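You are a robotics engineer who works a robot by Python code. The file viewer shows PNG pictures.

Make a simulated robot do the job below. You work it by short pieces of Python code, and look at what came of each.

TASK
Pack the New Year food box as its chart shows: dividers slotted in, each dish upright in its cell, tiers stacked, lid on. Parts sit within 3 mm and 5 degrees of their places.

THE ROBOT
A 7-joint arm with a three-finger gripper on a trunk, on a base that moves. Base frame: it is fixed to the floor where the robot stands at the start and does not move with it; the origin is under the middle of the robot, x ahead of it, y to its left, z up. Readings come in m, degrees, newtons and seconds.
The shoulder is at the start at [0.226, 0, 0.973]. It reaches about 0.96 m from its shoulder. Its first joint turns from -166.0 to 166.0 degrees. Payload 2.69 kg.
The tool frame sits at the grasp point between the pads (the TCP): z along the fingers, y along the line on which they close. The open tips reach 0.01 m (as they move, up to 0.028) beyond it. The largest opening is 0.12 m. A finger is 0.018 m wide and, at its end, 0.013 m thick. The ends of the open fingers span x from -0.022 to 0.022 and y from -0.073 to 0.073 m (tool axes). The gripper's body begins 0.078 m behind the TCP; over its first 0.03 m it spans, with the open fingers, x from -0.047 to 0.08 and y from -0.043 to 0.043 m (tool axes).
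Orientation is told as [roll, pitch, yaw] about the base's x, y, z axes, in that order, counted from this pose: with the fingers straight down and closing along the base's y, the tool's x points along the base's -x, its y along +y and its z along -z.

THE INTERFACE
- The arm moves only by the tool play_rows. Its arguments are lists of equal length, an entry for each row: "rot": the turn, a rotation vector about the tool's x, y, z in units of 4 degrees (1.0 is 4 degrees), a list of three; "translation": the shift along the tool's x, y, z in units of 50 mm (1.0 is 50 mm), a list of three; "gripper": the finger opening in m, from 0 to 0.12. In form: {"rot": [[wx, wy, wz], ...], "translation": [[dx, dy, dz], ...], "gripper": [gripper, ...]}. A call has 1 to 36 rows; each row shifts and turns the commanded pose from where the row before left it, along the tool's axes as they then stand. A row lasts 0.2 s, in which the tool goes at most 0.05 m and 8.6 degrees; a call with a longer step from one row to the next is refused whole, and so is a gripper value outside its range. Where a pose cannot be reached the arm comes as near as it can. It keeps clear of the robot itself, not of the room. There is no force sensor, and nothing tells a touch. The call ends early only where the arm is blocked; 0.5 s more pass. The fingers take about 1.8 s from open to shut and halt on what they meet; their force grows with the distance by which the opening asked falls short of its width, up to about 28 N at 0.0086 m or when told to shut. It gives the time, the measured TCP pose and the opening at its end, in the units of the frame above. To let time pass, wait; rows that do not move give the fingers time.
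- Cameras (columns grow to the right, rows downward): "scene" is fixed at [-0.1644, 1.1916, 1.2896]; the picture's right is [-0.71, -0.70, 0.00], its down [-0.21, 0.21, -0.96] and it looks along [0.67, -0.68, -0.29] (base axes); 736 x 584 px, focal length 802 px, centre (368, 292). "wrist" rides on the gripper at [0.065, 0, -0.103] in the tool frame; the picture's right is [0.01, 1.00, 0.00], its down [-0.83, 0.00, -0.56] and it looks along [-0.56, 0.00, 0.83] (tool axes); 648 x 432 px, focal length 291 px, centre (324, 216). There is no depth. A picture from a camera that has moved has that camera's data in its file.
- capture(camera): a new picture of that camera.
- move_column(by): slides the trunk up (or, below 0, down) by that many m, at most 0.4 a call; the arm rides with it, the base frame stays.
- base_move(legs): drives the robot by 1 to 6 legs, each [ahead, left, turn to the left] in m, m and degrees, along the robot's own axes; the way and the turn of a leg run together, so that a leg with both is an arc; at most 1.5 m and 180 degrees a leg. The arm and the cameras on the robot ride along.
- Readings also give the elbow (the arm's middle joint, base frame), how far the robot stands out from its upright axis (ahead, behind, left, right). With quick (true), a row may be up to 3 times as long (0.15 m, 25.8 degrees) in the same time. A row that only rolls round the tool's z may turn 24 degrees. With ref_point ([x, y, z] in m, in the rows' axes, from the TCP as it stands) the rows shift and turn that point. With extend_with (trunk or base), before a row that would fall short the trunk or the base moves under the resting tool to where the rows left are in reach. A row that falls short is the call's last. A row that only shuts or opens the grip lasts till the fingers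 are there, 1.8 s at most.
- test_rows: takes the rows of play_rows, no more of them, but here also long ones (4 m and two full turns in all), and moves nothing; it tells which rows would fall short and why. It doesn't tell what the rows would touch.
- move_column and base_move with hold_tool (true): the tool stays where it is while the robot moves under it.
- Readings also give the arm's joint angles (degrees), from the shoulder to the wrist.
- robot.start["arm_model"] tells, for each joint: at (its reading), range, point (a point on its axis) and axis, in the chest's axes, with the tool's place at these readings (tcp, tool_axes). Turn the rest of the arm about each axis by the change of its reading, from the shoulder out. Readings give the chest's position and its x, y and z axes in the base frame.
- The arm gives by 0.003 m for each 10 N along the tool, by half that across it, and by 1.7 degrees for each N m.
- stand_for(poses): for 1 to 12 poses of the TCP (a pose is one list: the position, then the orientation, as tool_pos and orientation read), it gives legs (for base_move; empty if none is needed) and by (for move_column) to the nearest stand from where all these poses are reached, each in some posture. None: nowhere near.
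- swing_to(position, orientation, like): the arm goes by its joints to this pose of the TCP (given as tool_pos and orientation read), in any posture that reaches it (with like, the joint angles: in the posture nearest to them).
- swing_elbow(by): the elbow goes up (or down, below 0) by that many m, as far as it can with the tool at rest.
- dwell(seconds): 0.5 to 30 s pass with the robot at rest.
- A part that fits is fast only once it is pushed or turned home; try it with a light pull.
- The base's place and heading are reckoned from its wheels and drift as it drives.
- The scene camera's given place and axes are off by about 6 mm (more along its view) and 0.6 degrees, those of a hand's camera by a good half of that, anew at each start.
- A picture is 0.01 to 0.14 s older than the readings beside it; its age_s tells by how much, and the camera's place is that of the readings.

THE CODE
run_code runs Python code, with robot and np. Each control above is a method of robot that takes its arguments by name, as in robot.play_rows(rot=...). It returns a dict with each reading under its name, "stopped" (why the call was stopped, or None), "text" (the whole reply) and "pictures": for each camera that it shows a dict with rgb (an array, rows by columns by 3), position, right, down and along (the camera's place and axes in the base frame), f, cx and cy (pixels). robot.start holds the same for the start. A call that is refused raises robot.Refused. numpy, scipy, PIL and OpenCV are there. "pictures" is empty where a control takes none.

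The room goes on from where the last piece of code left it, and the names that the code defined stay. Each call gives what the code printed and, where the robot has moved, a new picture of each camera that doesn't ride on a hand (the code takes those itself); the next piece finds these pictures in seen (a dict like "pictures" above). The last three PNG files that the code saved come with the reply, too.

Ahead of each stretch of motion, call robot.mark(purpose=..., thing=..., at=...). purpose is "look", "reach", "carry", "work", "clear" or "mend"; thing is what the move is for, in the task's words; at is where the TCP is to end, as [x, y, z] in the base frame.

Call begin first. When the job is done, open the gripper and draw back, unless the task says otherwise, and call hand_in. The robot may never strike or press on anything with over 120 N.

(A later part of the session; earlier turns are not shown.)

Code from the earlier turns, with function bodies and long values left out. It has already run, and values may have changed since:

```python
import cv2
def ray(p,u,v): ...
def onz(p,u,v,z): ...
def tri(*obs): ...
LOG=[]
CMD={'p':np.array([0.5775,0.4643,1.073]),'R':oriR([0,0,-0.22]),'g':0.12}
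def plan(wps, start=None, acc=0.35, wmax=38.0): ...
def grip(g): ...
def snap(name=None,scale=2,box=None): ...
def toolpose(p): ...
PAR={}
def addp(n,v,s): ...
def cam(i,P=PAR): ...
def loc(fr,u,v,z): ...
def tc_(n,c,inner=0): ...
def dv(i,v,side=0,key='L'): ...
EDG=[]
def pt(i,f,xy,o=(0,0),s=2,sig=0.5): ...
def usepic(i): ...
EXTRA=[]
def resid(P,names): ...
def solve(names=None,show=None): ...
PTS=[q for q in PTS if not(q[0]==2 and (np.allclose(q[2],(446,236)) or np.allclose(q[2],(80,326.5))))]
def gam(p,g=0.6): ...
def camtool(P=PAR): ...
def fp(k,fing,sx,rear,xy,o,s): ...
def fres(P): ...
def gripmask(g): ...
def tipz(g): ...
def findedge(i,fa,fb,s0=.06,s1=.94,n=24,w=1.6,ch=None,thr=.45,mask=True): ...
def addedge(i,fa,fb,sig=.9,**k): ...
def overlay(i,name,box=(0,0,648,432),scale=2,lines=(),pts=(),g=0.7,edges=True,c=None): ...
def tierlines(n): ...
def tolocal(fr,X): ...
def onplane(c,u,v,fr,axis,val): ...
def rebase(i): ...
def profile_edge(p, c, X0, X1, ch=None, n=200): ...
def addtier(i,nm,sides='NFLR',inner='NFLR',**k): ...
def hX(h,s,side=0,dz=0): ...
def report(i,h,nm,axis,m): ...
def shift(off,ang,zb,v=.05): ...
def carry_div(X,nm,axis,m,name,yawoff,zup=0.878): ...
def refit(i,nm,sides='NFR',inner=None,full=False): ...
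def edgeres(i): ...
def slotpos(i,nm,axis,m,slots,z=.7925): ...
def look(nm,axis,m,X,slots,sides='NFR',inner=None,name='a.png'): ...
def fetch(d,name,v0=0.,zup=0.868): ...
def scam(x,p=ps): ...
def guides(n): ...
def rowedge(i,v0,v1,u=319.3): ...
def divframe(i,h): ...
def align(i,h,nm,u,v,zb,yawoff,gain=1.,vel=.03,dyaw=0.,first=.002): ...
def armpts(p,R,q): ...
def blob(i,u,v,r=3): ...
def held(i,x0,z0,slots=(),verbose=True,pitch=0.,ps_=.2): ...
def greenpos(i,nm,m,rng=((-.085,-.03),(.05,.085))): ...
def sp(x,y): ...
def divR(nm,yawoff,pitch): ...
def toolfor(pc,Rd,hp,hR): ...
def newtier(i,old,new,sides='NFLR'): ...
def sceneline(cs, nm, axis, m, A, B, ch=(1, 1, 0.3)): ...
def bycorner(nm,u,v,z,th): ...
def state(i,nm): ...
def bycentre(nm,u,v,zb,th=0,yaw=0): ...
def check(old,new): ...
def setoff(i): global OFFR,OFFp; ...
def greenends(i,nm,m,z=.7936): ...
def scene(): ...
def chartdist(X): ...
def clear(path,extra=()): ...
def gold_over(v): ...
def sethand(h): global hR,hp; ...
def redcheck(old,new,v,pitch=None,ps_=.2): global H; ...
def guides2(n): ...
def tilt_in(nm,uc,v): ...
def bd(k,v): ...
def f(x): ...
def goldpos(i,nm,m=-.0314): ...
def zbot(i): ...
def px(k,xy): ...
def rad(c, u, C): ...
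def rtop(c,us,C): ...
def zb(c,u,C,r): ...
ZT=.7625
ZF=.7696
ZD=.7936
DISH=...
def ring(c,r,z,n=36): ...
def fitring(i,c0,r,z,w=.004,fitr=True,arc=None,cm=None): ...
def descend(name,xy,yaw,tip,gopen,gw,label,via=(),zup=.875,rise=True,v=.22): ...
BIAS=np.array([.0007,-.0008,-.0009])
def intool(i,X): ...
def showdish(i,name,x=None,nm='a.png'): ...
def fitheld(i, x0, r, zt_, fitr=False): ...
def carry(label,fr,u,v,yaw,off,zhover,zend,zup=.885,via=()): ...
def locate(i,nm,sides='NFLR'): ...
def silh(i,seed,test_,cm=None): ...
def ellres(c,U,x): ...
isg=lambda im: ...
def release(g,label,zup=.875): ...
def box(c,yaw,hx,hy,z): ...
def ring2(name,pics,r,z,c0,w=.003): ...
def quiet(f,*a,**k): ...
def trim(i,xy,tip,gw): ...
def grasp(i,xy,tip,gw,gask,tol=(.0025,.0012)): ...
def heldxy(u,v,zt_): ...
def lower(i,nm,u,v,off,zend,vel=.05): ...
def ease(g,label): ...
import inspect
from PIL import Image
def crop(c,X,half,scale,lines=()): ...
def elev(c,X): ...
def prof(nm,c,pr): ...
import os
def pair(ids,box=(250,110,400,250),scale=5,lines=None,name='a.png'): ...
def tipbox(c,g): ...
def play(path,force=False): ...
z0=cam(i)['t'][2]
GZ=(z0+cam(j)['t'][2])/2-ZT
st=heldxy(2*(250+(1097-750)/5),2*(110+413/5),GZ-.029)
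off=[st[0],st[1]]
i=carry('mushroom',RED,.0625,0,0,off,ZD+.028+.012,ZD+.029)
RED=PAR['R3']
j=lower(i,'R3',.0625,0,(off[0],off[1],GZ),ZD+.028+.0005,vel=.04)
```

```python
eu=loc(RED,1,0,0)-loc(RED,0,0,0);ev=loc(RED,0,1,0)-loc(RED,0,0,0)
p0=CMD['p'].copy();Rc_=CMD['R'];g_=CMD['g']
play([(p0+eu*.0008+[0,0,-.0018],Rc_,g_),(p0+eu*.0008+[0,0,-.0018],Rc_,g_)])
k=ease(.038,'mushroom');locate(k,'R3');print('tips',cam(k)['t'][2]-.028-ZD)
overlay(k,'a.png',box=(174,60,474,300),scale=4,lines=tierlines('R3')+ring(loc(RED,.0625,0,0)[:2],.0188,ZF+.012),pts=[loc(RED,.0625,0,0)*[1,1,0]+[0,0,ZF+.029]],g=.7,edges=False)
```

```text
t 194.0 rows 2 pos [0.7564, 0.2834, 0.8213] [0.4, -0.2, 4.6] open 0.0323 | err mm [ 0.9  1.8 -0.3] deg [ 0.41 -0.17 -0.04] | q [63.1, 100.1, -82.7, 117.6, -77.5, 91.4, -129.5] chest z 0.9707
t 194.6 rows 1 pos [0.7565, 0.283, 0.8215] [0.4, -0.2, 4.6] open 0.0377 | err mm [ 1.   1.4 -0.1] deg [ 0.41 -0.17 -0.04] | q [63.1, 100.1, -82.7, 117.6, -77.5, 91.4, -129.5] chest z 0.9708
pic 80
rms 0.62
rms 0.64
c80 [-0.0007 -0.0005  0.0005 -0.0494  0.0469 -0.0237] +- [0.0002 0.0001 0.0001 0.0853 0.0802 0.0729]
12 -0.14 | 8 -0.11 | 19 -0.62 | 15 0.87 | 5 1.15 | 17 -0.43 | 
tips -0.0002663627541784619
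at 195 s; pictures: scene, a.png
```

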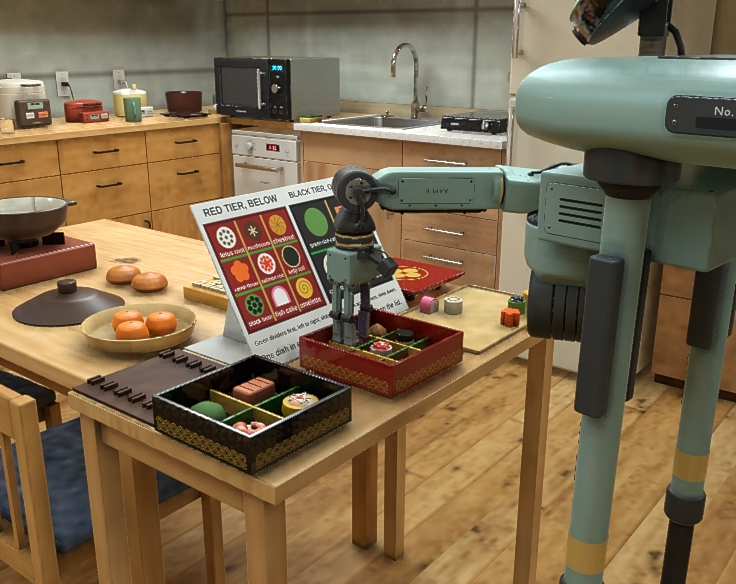

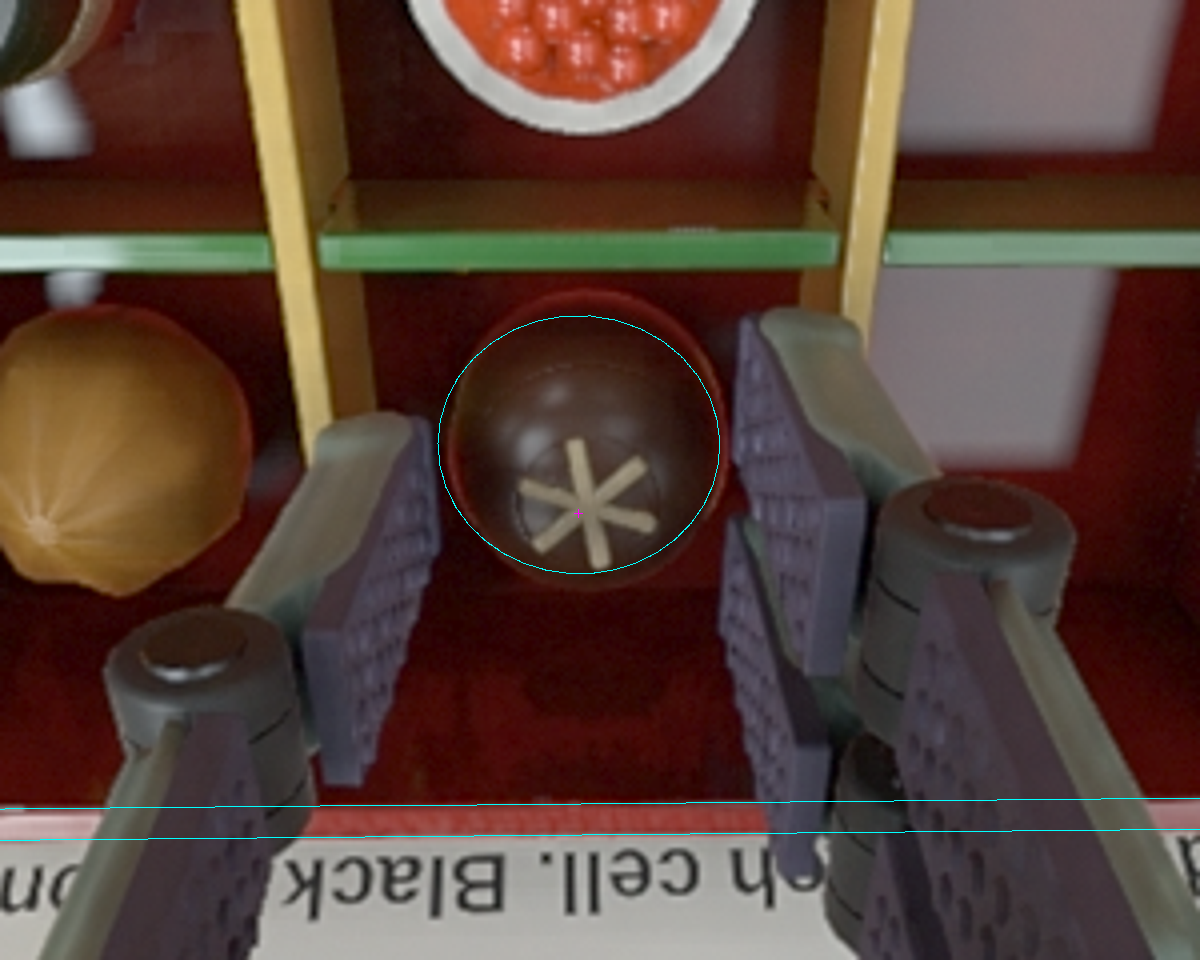

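```python
DISH['mushroom']['done']=1
def starfit(i,c0,z,n,r0):
    c=cam(i);im=np.asarray(LOG[i]['rgb']).astype(float)
    return c,im
c=cam(76)
P5=np.array([onz(c,u/2,v/2,.7899) for u,v in((550,105),(603,175),(563,240),(490,217),(473,128))]);cc=P5.mean(0);print(cc,np.linalg.norm(P5-cc,axis=1),np.degrees(np.arctan2(*(P5-cc)[:,1::-1].T)))
c=cam(75)
P5=np.array([onz(c,u/2,v/2,.7899) for u,v in((630,66),(651,131),(607,170),(559,135),(571,69))]);cc=P5.mean(0);print(cc,np.linalg.norm(P5-cc,axis=1),np.degrees(np.arctan2(*(P5-cc)[:,1::-1].T)))
for nm in('beans','lotus','omelette'):
    for n in(75,76):
        print(nm,n,end=' ');fitring(n,DISH[nm]['c'],DISH[nm]['r'],DISH[nm]['zr'],w=.0018)
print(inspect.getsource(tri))
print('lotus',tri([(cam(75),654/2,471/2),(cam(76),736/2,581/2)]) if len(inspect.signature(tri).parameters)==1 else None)
```

```text
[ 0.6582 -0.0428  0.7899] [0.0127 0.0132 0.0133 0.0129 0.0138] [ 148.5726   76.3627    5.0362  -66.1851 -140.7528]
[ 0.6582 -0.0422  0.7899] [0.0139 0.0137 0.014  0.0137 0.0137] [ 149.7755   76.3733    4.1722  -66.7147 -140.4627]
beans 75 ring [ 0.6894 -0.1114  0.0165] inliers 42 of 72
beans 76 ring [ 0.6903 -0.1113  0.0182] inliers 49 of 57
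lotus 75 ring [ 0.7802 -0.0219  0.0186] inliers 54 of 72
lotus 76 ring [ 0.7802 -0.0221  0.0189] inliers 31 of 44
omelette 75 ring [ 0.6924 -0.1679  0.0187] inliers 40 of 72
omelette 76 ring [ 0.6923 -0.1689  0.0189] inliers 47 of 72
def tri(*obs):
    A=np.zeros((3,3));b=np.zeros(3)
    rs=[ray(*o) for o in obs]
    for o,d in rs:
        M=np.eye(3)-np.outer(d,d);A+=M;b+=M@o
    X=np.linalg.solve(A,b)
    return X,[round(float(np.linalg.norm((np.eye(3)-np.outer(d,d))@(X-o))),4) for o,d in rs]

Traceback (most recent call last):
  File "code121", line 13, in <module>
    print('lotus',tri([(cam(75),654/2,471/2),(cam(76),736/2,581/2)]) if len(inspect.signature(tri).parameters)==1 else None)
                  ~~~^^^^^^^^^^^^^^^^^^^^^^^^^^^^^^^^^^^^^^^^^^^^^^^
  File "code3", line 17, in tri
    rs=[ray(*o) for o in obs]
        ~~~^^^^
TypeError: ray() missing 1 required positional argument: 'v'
at 195 s; pictures: none, as the robot has not moved
```

```python
print(tri((cam(75),654/2,471/2),(cam(76),736/2,581/2)))
DISH['carrot']['c']=np.array([.6582,-.0425]);DISH['beans']['c']=np.array([.6900,-.1113]);DISH['lotus']['c']=np.array([.7804,-.0220]);DISH['omelette']['c']=np.array([.6922,-.1684])
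D=DISH['carrot']
i=descend('carrot',D['c']+[-.0008,0],-85.5,ZT+.0222,.052,.036,'carrot flower')
showdish(i,'carrot')
```

```text
(array([ 0.7798, -0.0223,  0.792 ]), [0.0003, 0.0003])
t 198.9 rows 19 pos [0.6561, -0.0409, 0.8122] [-0.3, 0.4, -85.5] open 0.0511 | err mm [-0.6  0.8 -1.4] deg [0.38 0.33 0.  ] | q [101.3, 101.1, -87.0, 107.3, -78.2, 89.8, -88.4] chest z 0.9725
pic 81
carrot in tool mm [-2.4  1.6 49.2] tip above tray 21.3
at 199 s; pictures: scene, a.png
```

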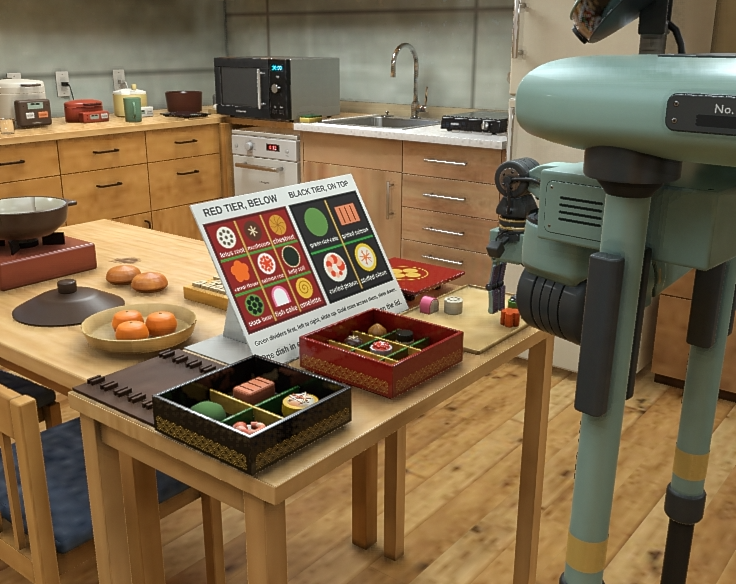

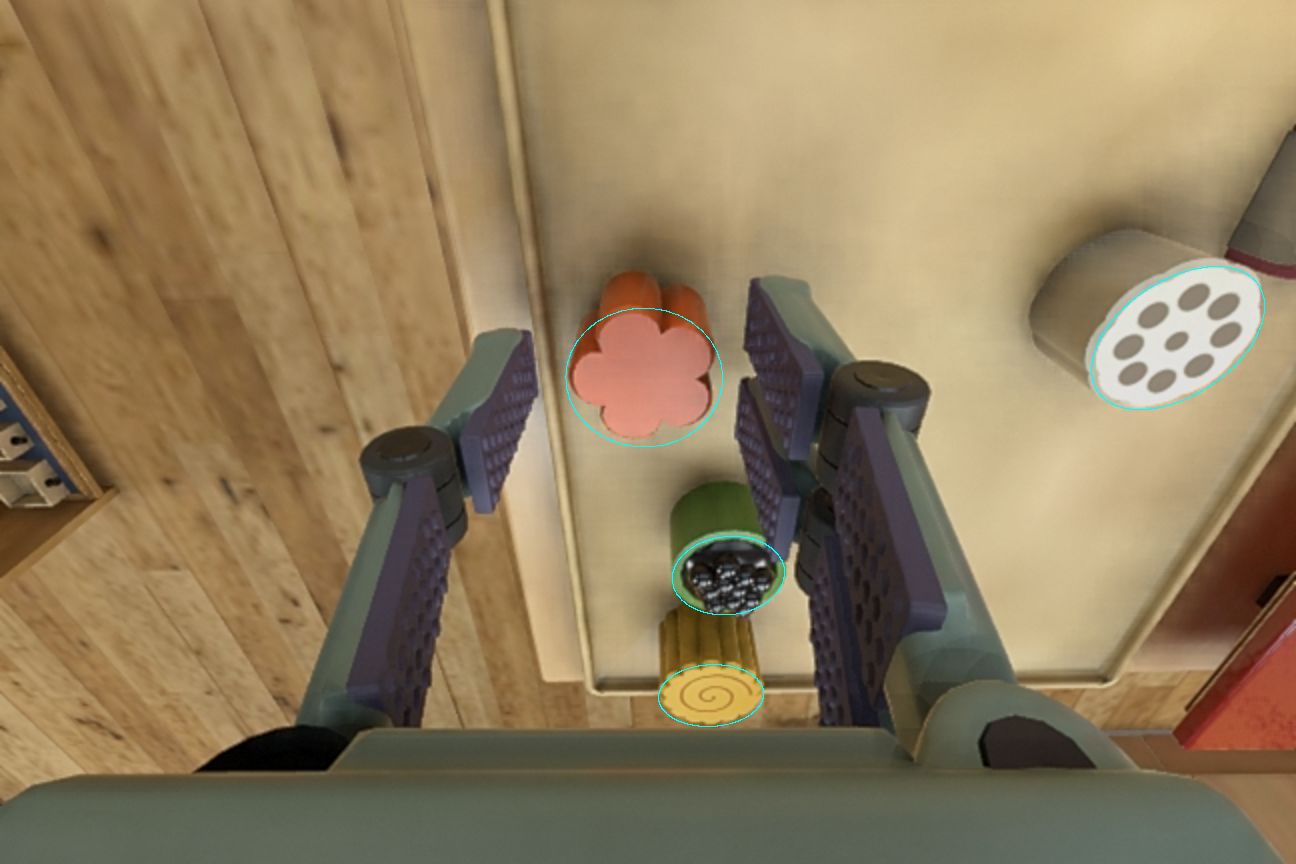

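```python
z0=cam(i)['t'][2]
grip(.030);snap();j=len(LOG)-1;usepic(j);GZ=(z0+cam(j)['t'][2])/2-ZT;print('GZ',GZ,cam(j)['t'][2]-z0)
pair([i,j],name='b.png')
assert LOG[j]['open']>.0315
off=[-.0014,.001]
i=carry('carrot flower',RED,0,.0625,-90,off,ZD+.028+.012,ZD+.029)
locate(i,'R3')
overlay(i,'a.png',lines=tierlines('R3')+ring(loc(RED,0,.0625,0)[:2],.018,cam(i)['t'][2]-GZ+.0274),g=.8,edges=False)
pair([j,i],name='c.png')
```

```text
t 199.6 rows 1 pos [0.6561, -0.0409, 0.8122] [-0.3, 0.4, -85.5] open 0.0319 | err mm [-0.6  0.8 -1.4] deg [0.38 0.33 0.  ] | q [101.3, 101.1, -87.0, 107.3, -78.2, 89.8, -88.4] chest z 0.9725
pic 82
GZ 0.049222471545736335 5.233558690254103e-05
t 203.5 rows 17 pos [0.6893, 0.3436, 0.8361] [-0.1, 0.3, -85.0] open 0.0319 | err mm [2.3 1.9 1.6] deg [0.29 0.13 0.12] | q [61.8, 107.1, -80.8, 129.3, -70.9, 85.8, -26.9] chest z 0.9722
pic 83
rms 0.64
rms 0.6
c83 [ 0.0002 -0.0001  0.     -0.0051  0.003  -0.0247] +- [0.0003 0.0001 0.0003 0.0787 0.0759 0.0557]
11 -1.45 | 18 0.76 | 31 -0.04 | 24 0.03 |
at 203 s; pictures: scene, b.png, a.png, c.png
```

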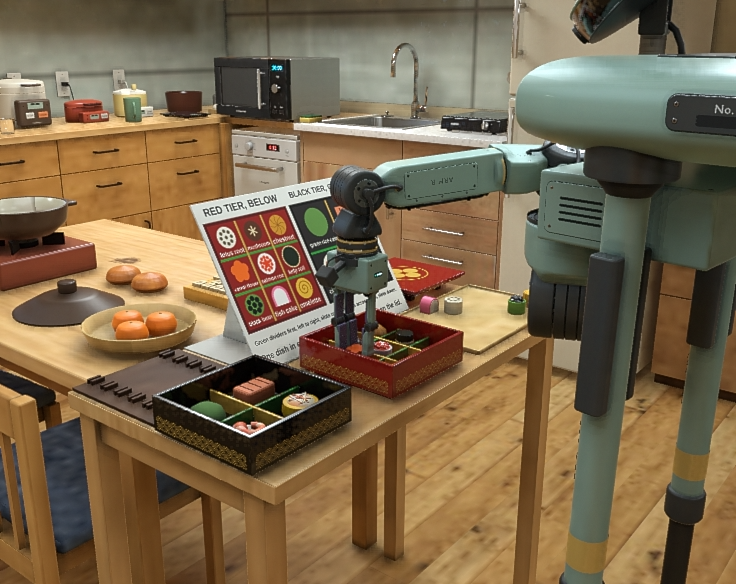

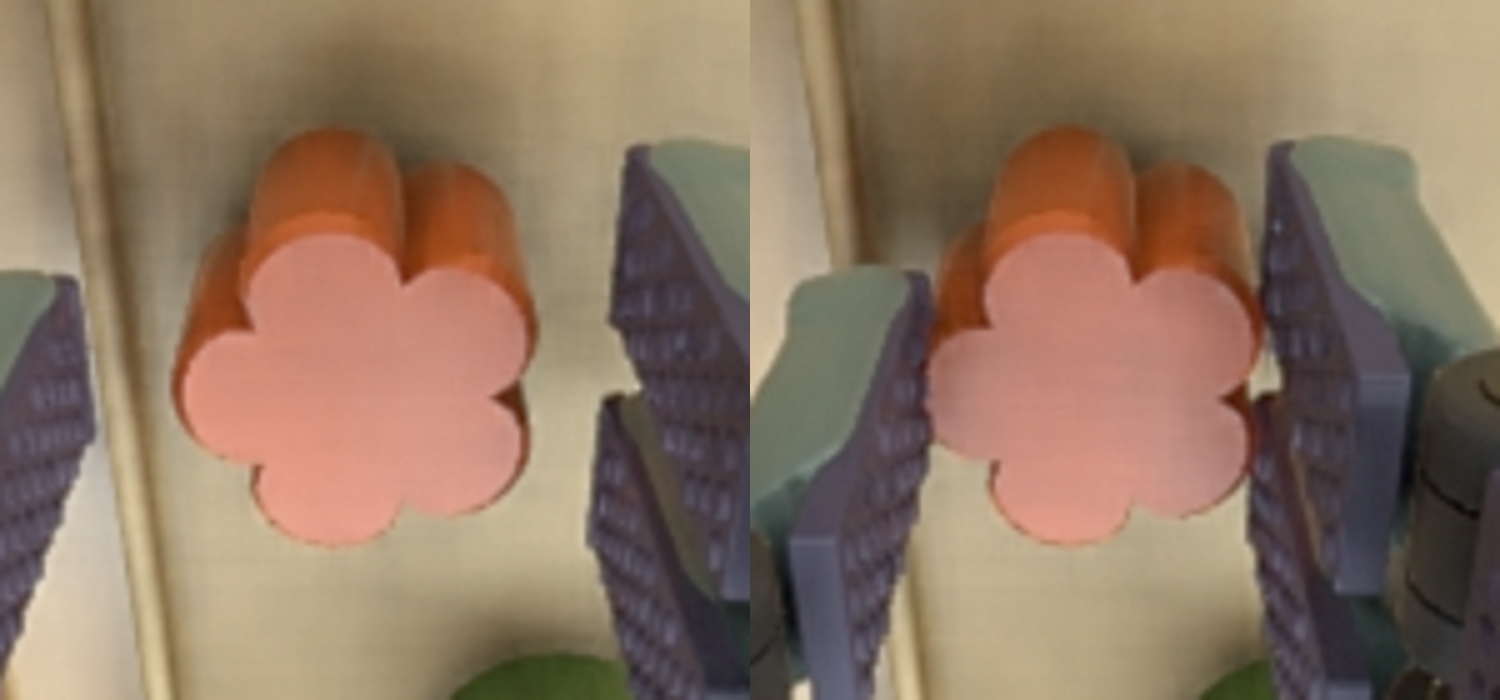

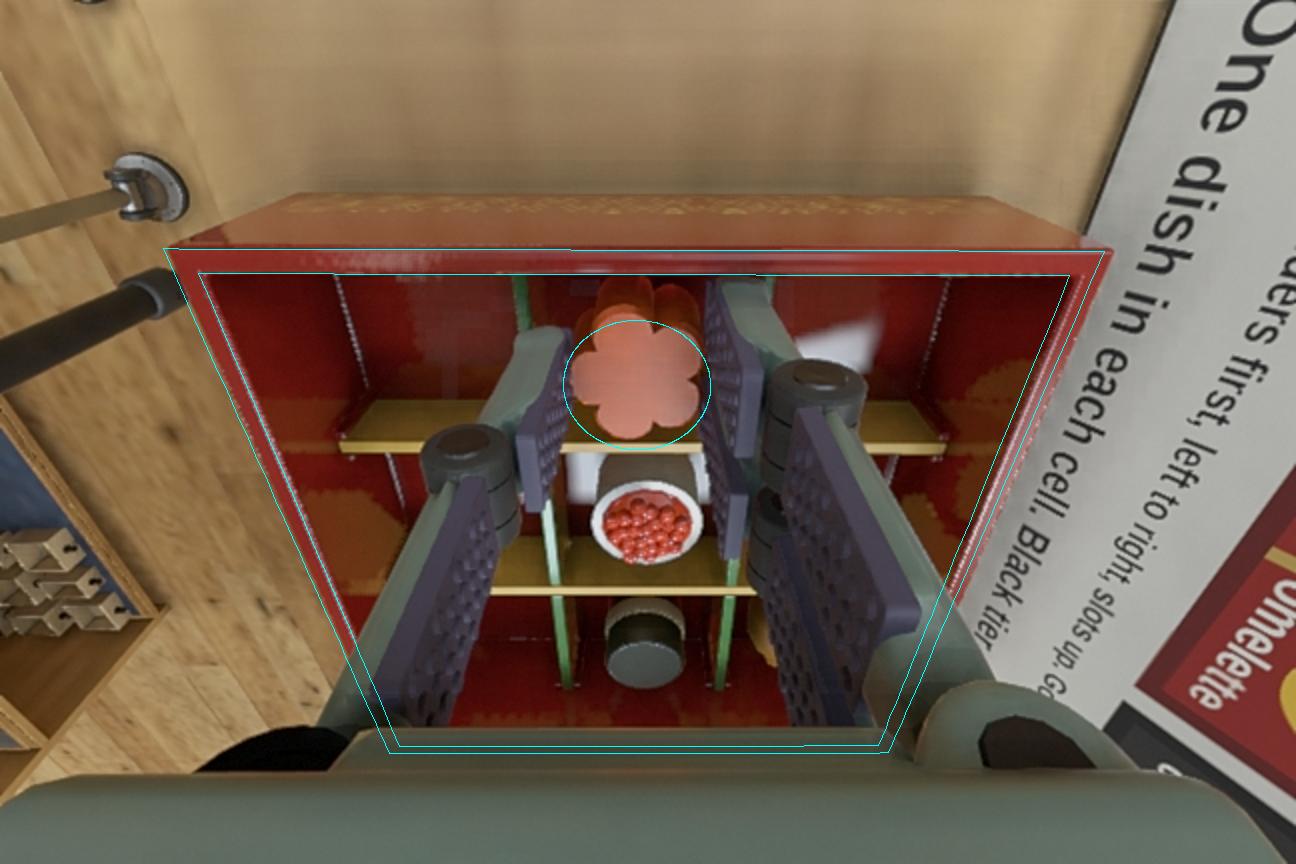

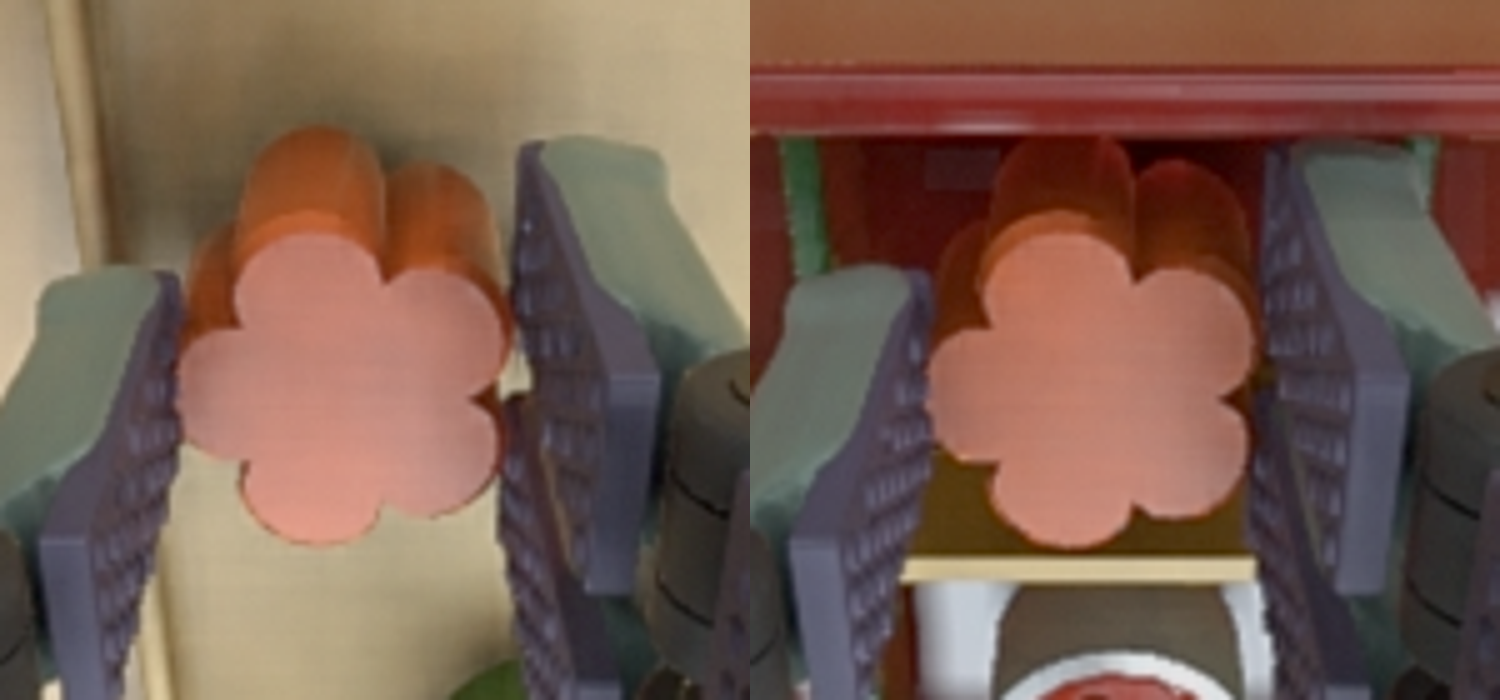

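```python
def refit(i,old,new,w0=5):
    LOG[i]['mask']=gripmask(LOG[i]['open']);cv2.circle(LOG[i]['mask'],(320,190),40,1,-1)
    addp(new,PAR[old],[.003,.003,.7]);PAR['c%d'%i]=np.zeros(6)
    for k in range(4):
        EDG[:]=[e for e in EDG if e[0]!=i];addtier(i,new,'NFLR','NFLR',w=(w0,3,1.6,1.6)[k],n=40,sig=1.1)
        keep=EDG[:];pk=PTS[:];ex=EXTRA[:];EDG[:]=[e for e in keep if e[0]==i];PTS[:]=[];EXTRA[:]=[]
        quiet(solve,['c%d'%i,new],show=[]);EDG[:]=keep;PTS[:]=pk;EXTRA[:]=ex
    edgeres(i);print(new,PAR[new],'moved',(tolocal(PAR[old],np.r_[PAR[new][:2],0])*1000).round(1),PAR['c%d'%i].round(4))
refit(i,'R3','R4')
P5=np.array([heldxy(2*(250+(u-750)/5),2*(110+v/5),GZ-.0274) for u,v in((1135,283),(1221,398),(1132,507),(997,462),(990,328))]);print(P5.mean(0))
overlay(i,'a.png',lines=tierlines('R4'),g=.8,edges=True)
```

```text
rms 1.63
rms 0.67
rms 0.64
rms 0.64
12 -1.37 | 17 0.96 | 11 0.21 | 12 -0.33 | 32 -0.01 | 25 0.01 | 
R4 [0.6951 0.2779 4.936 ] moved [1.  0.5 0. ] [-0.     -0.     -0.0013 -0.0132  0.0158 -0.0016]
[-0.0014 -0.0001]
at 203 s; pictures: a.png
```

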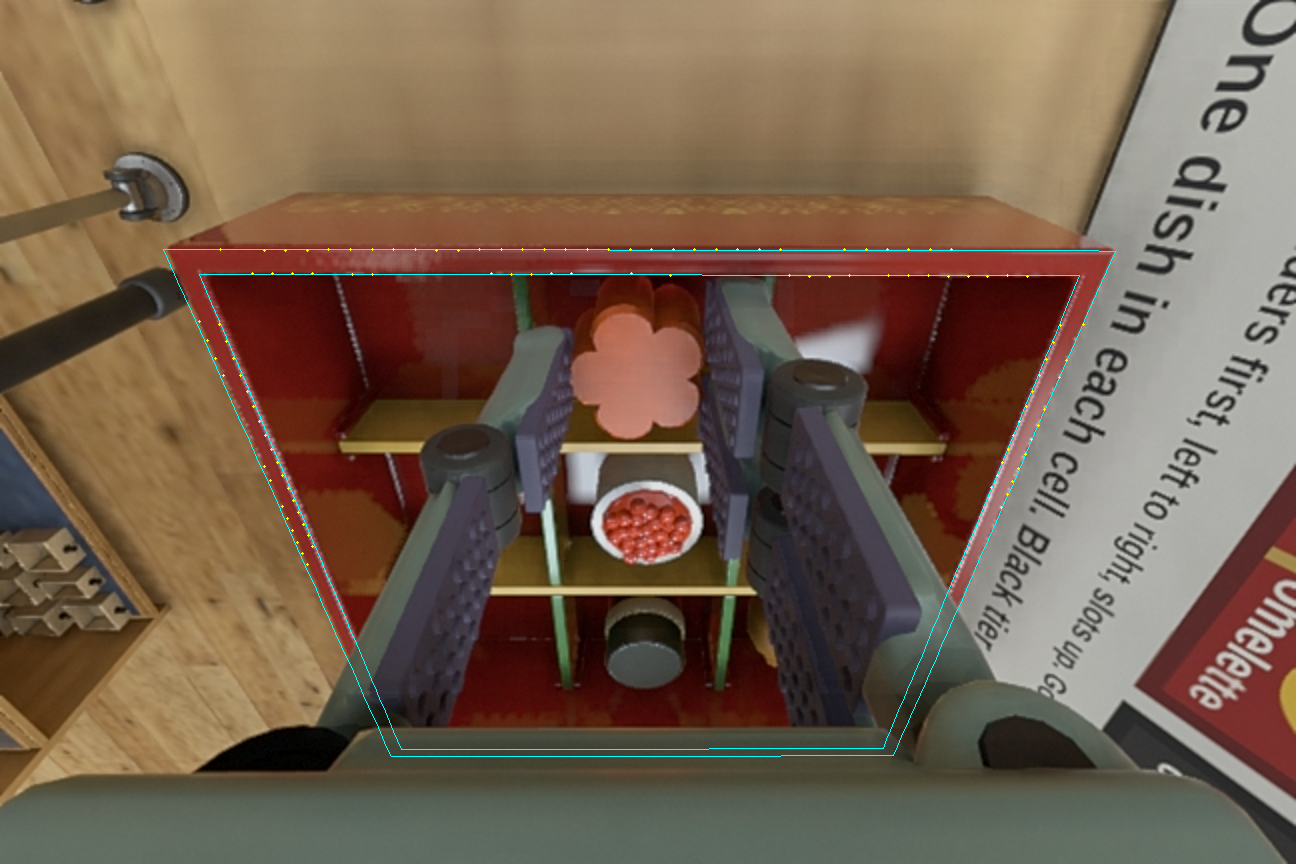

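```python
RED=PAR['R4'];off=[-.0014,0]
j=lower(i,'R4',0,.0625,(off[0],off[1],GZ),ZD+.028+.0002,vel=.04)
overlay(j,'a.png',box=(174,60,474,300),scale=4,lines=tipbox(cam(j),LOG[j]['open'])+tierlines('R4'),g=.7,edges=False)
```

```text
dish off its place mm [-0.9  2.5]
t 204.3 rows 3 pos [0.6883, 0.3413, 0.8223] [-0.1, 0.3, -85.0] open 0.0319 | err mm [0.4 1.5 0.8] deg [0.29 0.13 0.12] | q [61.8, 106.3, -82.7, 130.0, -72.7, 84.8, -26.7] chest z 0.9722
pic 84
rms 0.27
rms 0.29
c84 [-0.0001 -0.0001 -0.     -0.0056  0.0008  0.026 ] +- [0.0001 0.0001 0.0001 0.0763 0.0741 0.0517]
16 0.06 | 16 -0.04 | 13 0.31 | 12 -0.37 | 22 0.28 | 18 -0.38 | 
dish off mm [-1.6  1.1] base above floor 3.2 tips above dividers 0.5
at 204 s; pictures: scene, a.png
```

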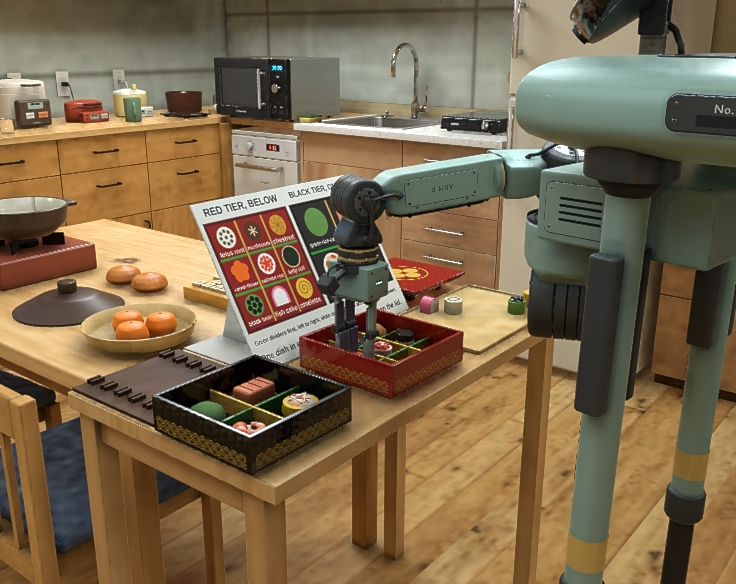

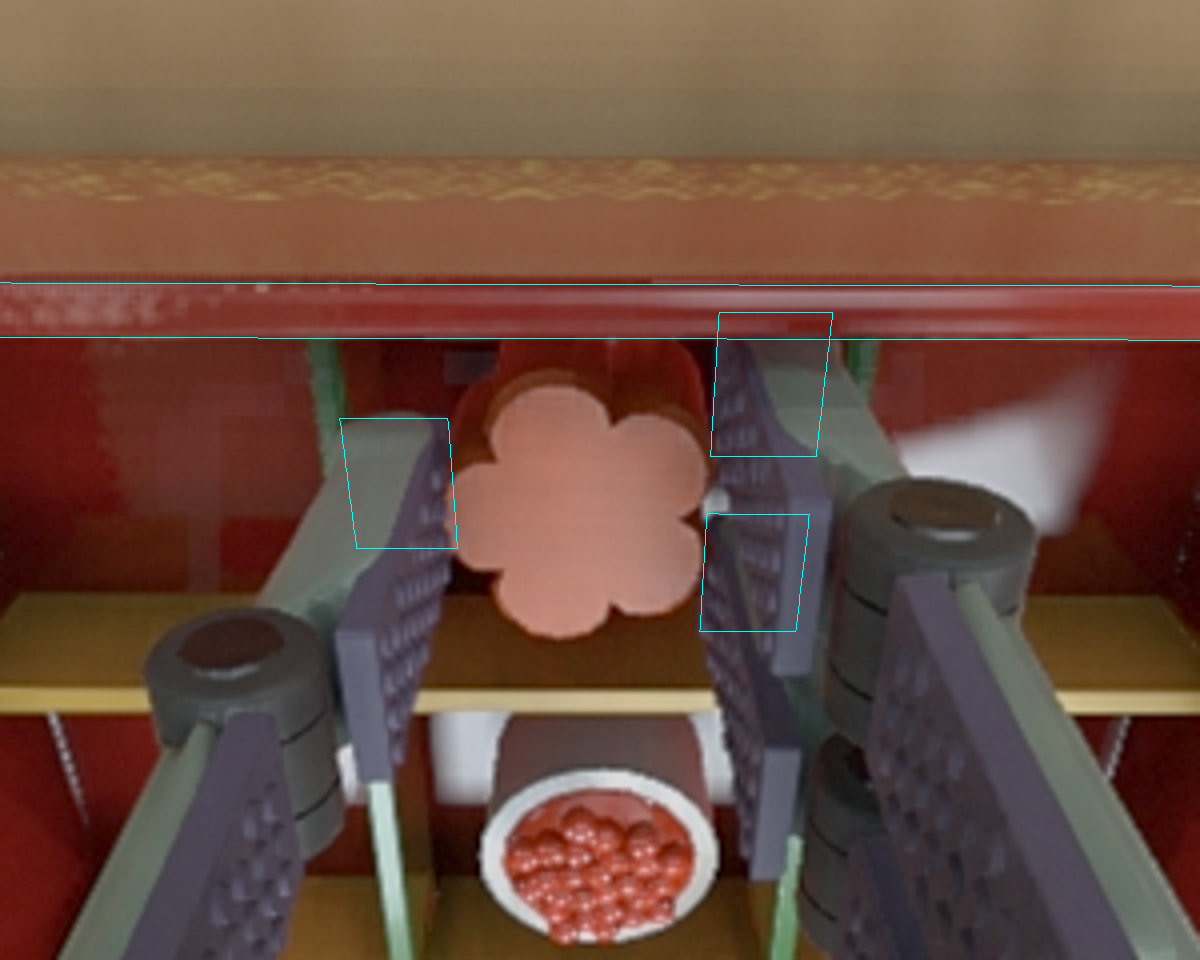

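```python
def shift(du,dv,dz):
    p=CMD['p']+(loc(RED,du,dv,0)-loc(RED,0,0,0))+[0,0,dz];return play([(p,CMD['R'],CMD['g'])])
shift(.0014,-.0014,0)
k=ease(.0385,'carrot flower');locate(k,'R4');print('tips',cam(k)['t'][2]-.028-ZD)
overlay(k,'a.png',box=(174,60,474,300),scale=4,lines=tierlines('R4')+ring(loc(RED,0,.0625,0)[:2],.018,ZF+.0274),pts=[loc(RED,0,.0625,0)*[1,1,0]+[0,0,ZF+.0274]],g=.7,edges=False)
```

```text
t 204.9 rows 1 pos [0.6893, 0.3386, 0.8212] [-0.1, 0.3, -85.0] open 0.0319 | err mm [-0.1  0.1 -0.3] deg [0.29 0.13 0.12] | q [62.1, 106.2, -82.7, 129.9, -72.8, 84.9, -27.2] chest z 0.9722
t 205.5 rows 1 pos [0.6891, 0.3387, 0.8212] [-0.1, 0.3, -85.0] open 0.0385 | err mm [-0.3  0.2 -0.3] deg [0.29 0.13 0.12] | q [62.1, 106.2, -82.7, 129.9, -72.8, 84.8, -27.1] chest z 0.9722
pic 85
rms 0.92
rms 0.62
c85 [ 0.0001  0.0001 -0.     -0.0175 -0.0187 -0.0634] +- [0.0001 0.0001 0.0001 0.0781 0.0765 0.0589]
10 -1.6 | 17 0.77 | 13 0.41 | 12 -0.43 | 19 -0.01 | 17 0.03 | 
tips -0.000172766807215341
at 206 s; pictures: scene, a.png
```

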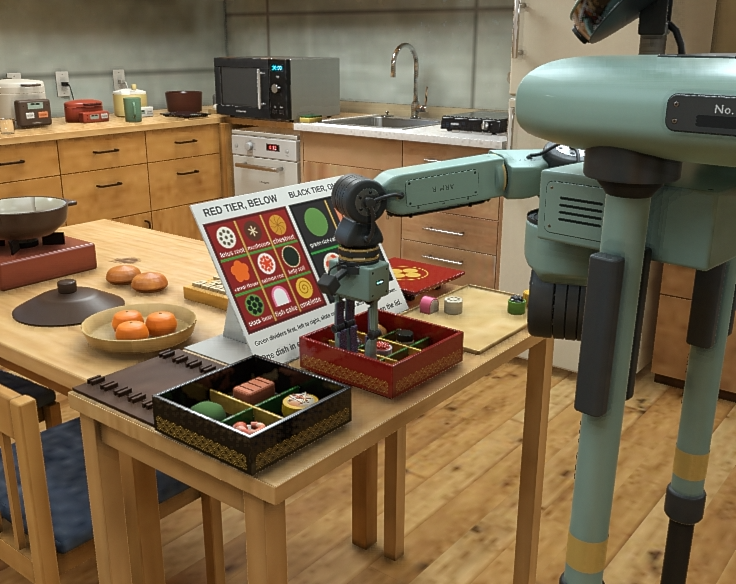

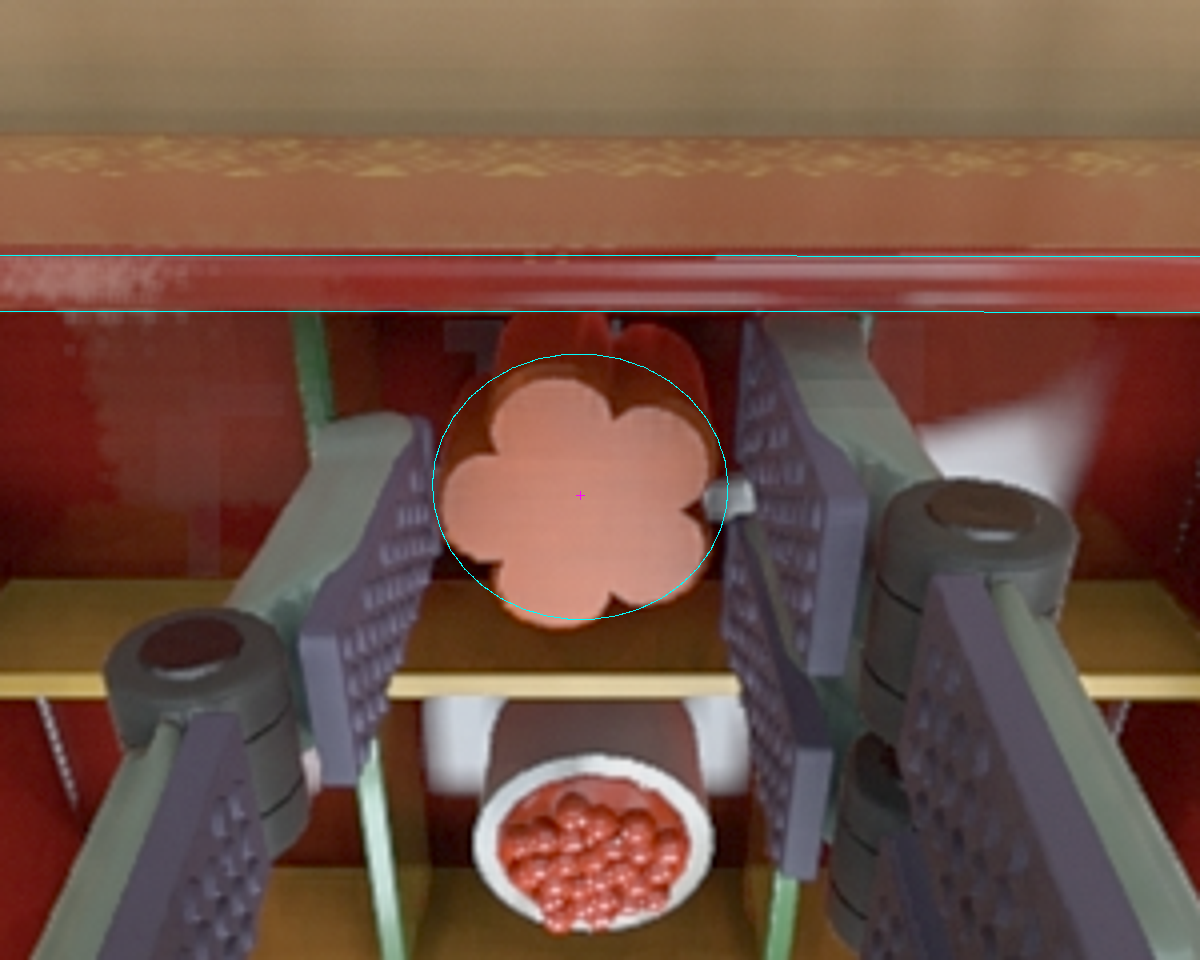

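```python
DISH['carrot']['done']=1
ct=camtool()
for xx,pts_ in((.009,((318,432),(310,465),(280,520),(250,570),(228,608))),(.022,((862,335),(868,370),(895,410),(920,445),(942,476)))):
  for u,v in pts_:
    o,d=ray(ct,174+u/4,60+v/4);X=o+d*(xx-o[0])/d[0];print('above tip',round((.028-X[2])*1000,1),'thick',round((abs(X[1])-.0385/2)*1000,1),end=' | ')
  print()
fc=np.array([.8178,.0103]);fy=2.4
def arch(fc,fy,z0,w=.0165,t=.0115,h=.028):
    e=np.array([np.cos(np.radians(fy)),np.sin(np.radians(fy)),0]);s=np.array([-e[1],e[0],0]);C=np.array([fc[0],fc[1],z0]);out=[]
    pr=[(-w,0)]+[(-w*np.cos(a),h-w+w*np.sin(a)) for a in np.linspace(0,np.pi,13)]+[(w,0),(-w,0)]
    for sg in(-1,1):
        P=[C+sg*t*e+a*s+[0,0,b] for a,b in pr];out+=[(P[k],P[k+1]) for k in range(len(P)-1)]
    return out
W=Image.new('RGB',(1200,800))
for q,n in enumerate((69,75,57)):
    W.paste(crop(cam(n),[*fc,.776],50,8),(q*400,0));W.paste(crop(cam(n),[*fc,.776],50,8,arch(fc,fy,ZT)),(q*400,400))
W.save('a.png');os.remove('t.png')
```

```text
above tip 4.0 thick 11.5 | above tip 12.9 thick 10.7 | above tip 25.7 thick 11.1 | above tip 35.7 thick 11.8 | above tip 42.3 thick 12.1 | 
above tip 7.4 thick 11.6 | above tip 17.8 thick 10.2 | above tip 28.0 thick 10.8 | above tip 35.8 thick 11.3 | above tip 42.0 thick 11.7 |
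at 206 s; pictures: a.png
```

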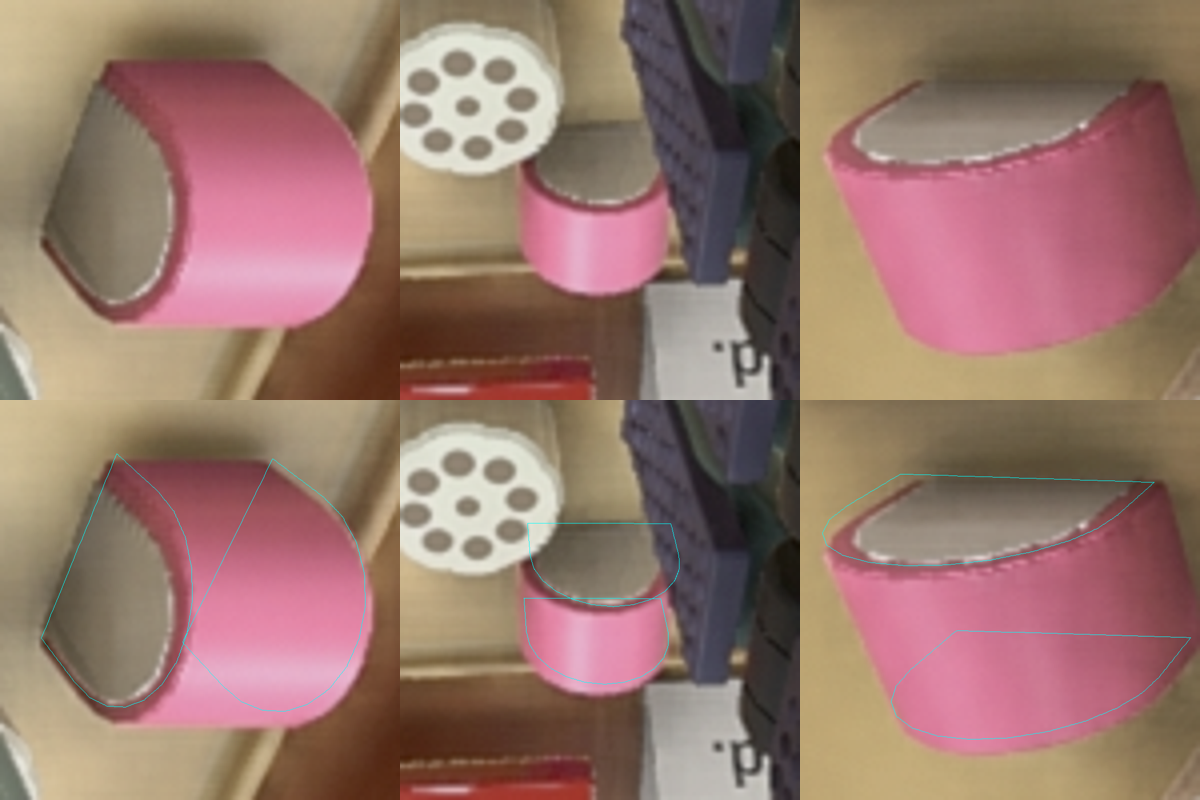

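```python
fc=np.array([.8182,.0089]);fy=3.2;DISH['fish']['c']=fc
p0=CMD['p'].copy();g=np.array([*fc,ZT+.018+.028])
pa=plan([dict(p=[p0[0],p0[1],.875],v=.12,r=.025),dict(p=[g[0],g[1],.875],o=[0,0,fy-90],g=.034,v=.22,r=.025),dict(p=g+[0,0,.03],v=.1,r=.005),dict(p=g-BIAS*[1,0,1],v=.05)])
clear(pa)
robot.mark(purpose='reach',thing='fish cake',at=g.tolist())
play(pa);snap();i=len(LOG)-1;usepic(i)
print((intool(i,[*fc,ZT])*1000).round(1))
overlay(i,'a.png',lines=arch(fc,fy,ZT),g=.85,edges=False)
```

```text
chart clearance hand 0.014 forearm axis 0.174 q [ 75. 101. -91.  86. -79.  90. -82.]
t 209.1 rows 16 pos [0.8178, 0.0102, 0.8082] [-0.4, 0.3, -86.8] open 0.0346 | err mm [ 0.3  1.3 -1.2] deg [0.28 0.42 0.  ] | q [74.3, 97.1, -87.3, 85.5, -82.8, 93.6, -81.8] chest z 0.9722
pic 86
[-1.8  0.3 45.1]
at 209 s; pictures: scene, a.png
```

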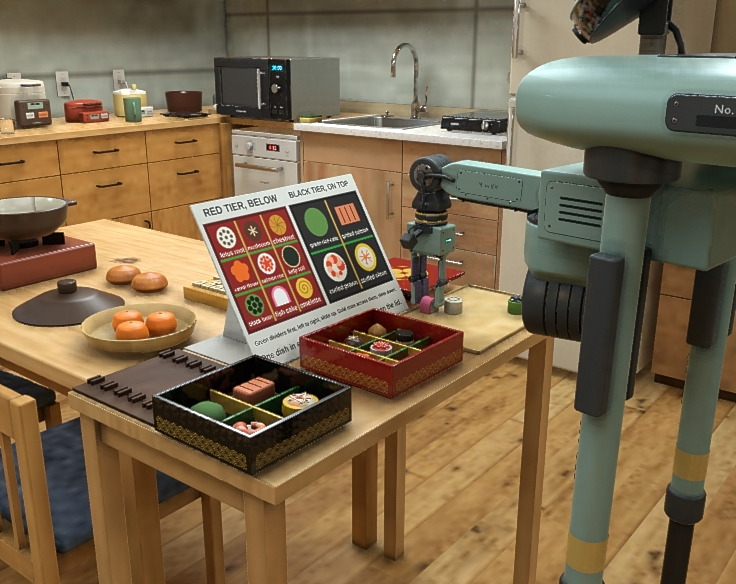

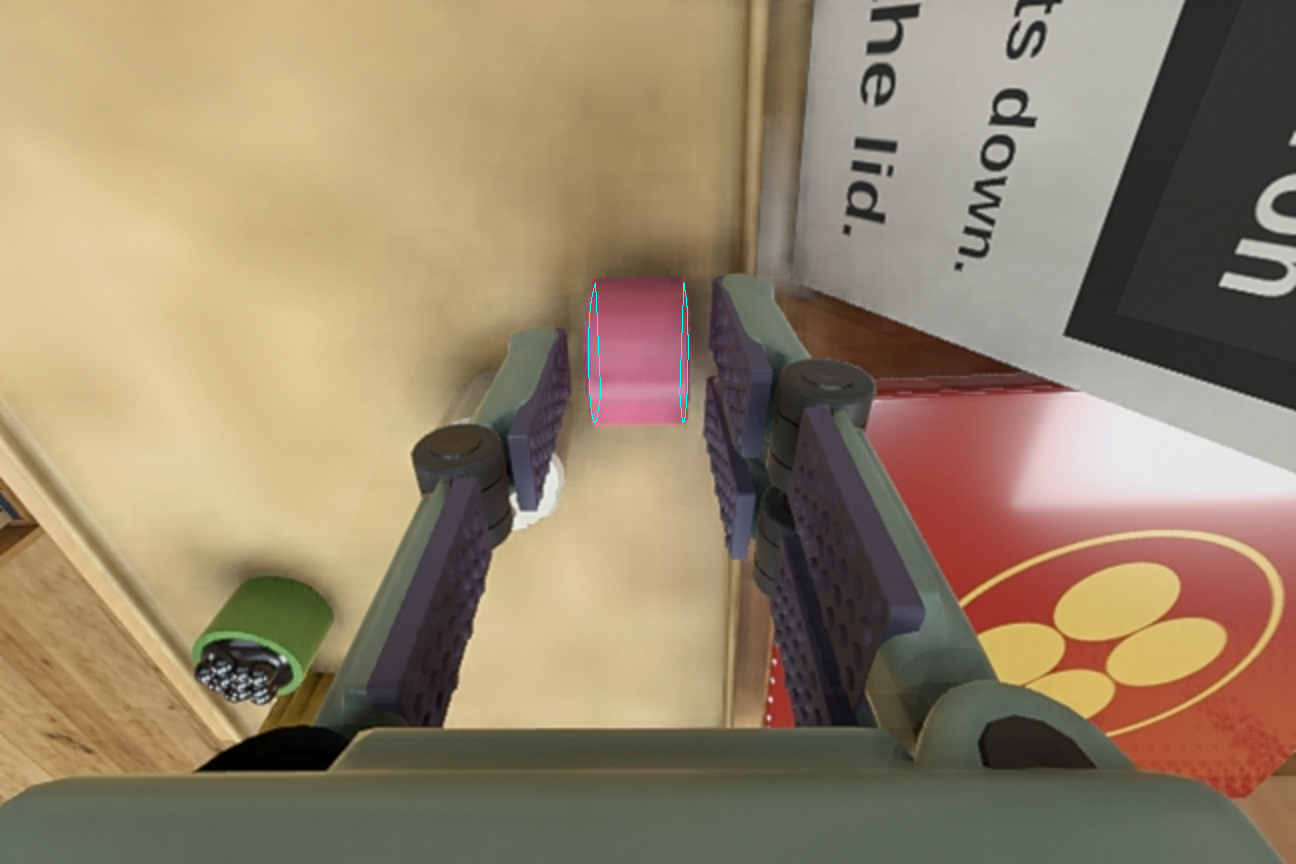

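```python
z0=cam(i)['t'][2]
grip(.0195);snap();j=len(LOG)-1;usepic(j);GZ=(z0+cam(j)['t'][2])/2-ZT;print('GZ',GZ,cam(j)['t'][2]-z0)
assert LOG[j]['open']>.0203
off=[-.0015,0.0]
i=carry('fish cake',RED,-.0625,0,-90,off,ZD+.028+.008,ZF+GZ)
refit(i,'R4','R5')
overlay(i,'a.png',lines=tierlines('R5')+arch(loc(PAR['R5'],-.0625,0,0),PAR['R5'][2],cam(i)['t'][2]-GZ),g=.8,edges=True)
pair([j,i],name='c.png')
```

```text
t 209.9 rows 1 pos [0.8181, 0.0104, 0.8085] [-0.4, 0.3, -86.8] open 0.0208 | err mm [ 0.6  1.5 -0.9] deg [0.28 0.42 0.  ] | q [74.3, 97.1, -87.3, 85.4, -82.8, 93.6, -81.8] chest z 0.9722
pic 87
GZ 0.04522031996412834 0.0003023557389281173
t 213.5 rows 16 pos [0.6327, 0.276, 0.829] [0.0, 0.5, -85.3] open 0.0208 | err mm [ 0.7  1.2 -1.5] deg [ 0.5   0.04 -0.24] | q [78.8, 105.0, -77.0, 139.3, -70.2, 86.5, -33.2] chest z 0.9722
pic 88
rms 1.65
rms 1.26
rms 0.51
rms 0.47
16 0.35 | 8 -0.93 | 12 -0.52 | 16 0.47 | 11 -0.04 | 10 0.04 | 
R5 [0.6945 0.2782 4.7136] moved [-0.6  0.3  0. ] [ 0.     -0.      0.0006  0.0058 -0.0432  0.0027]
at 213 s; pictures: scene, a.png, c.png
```

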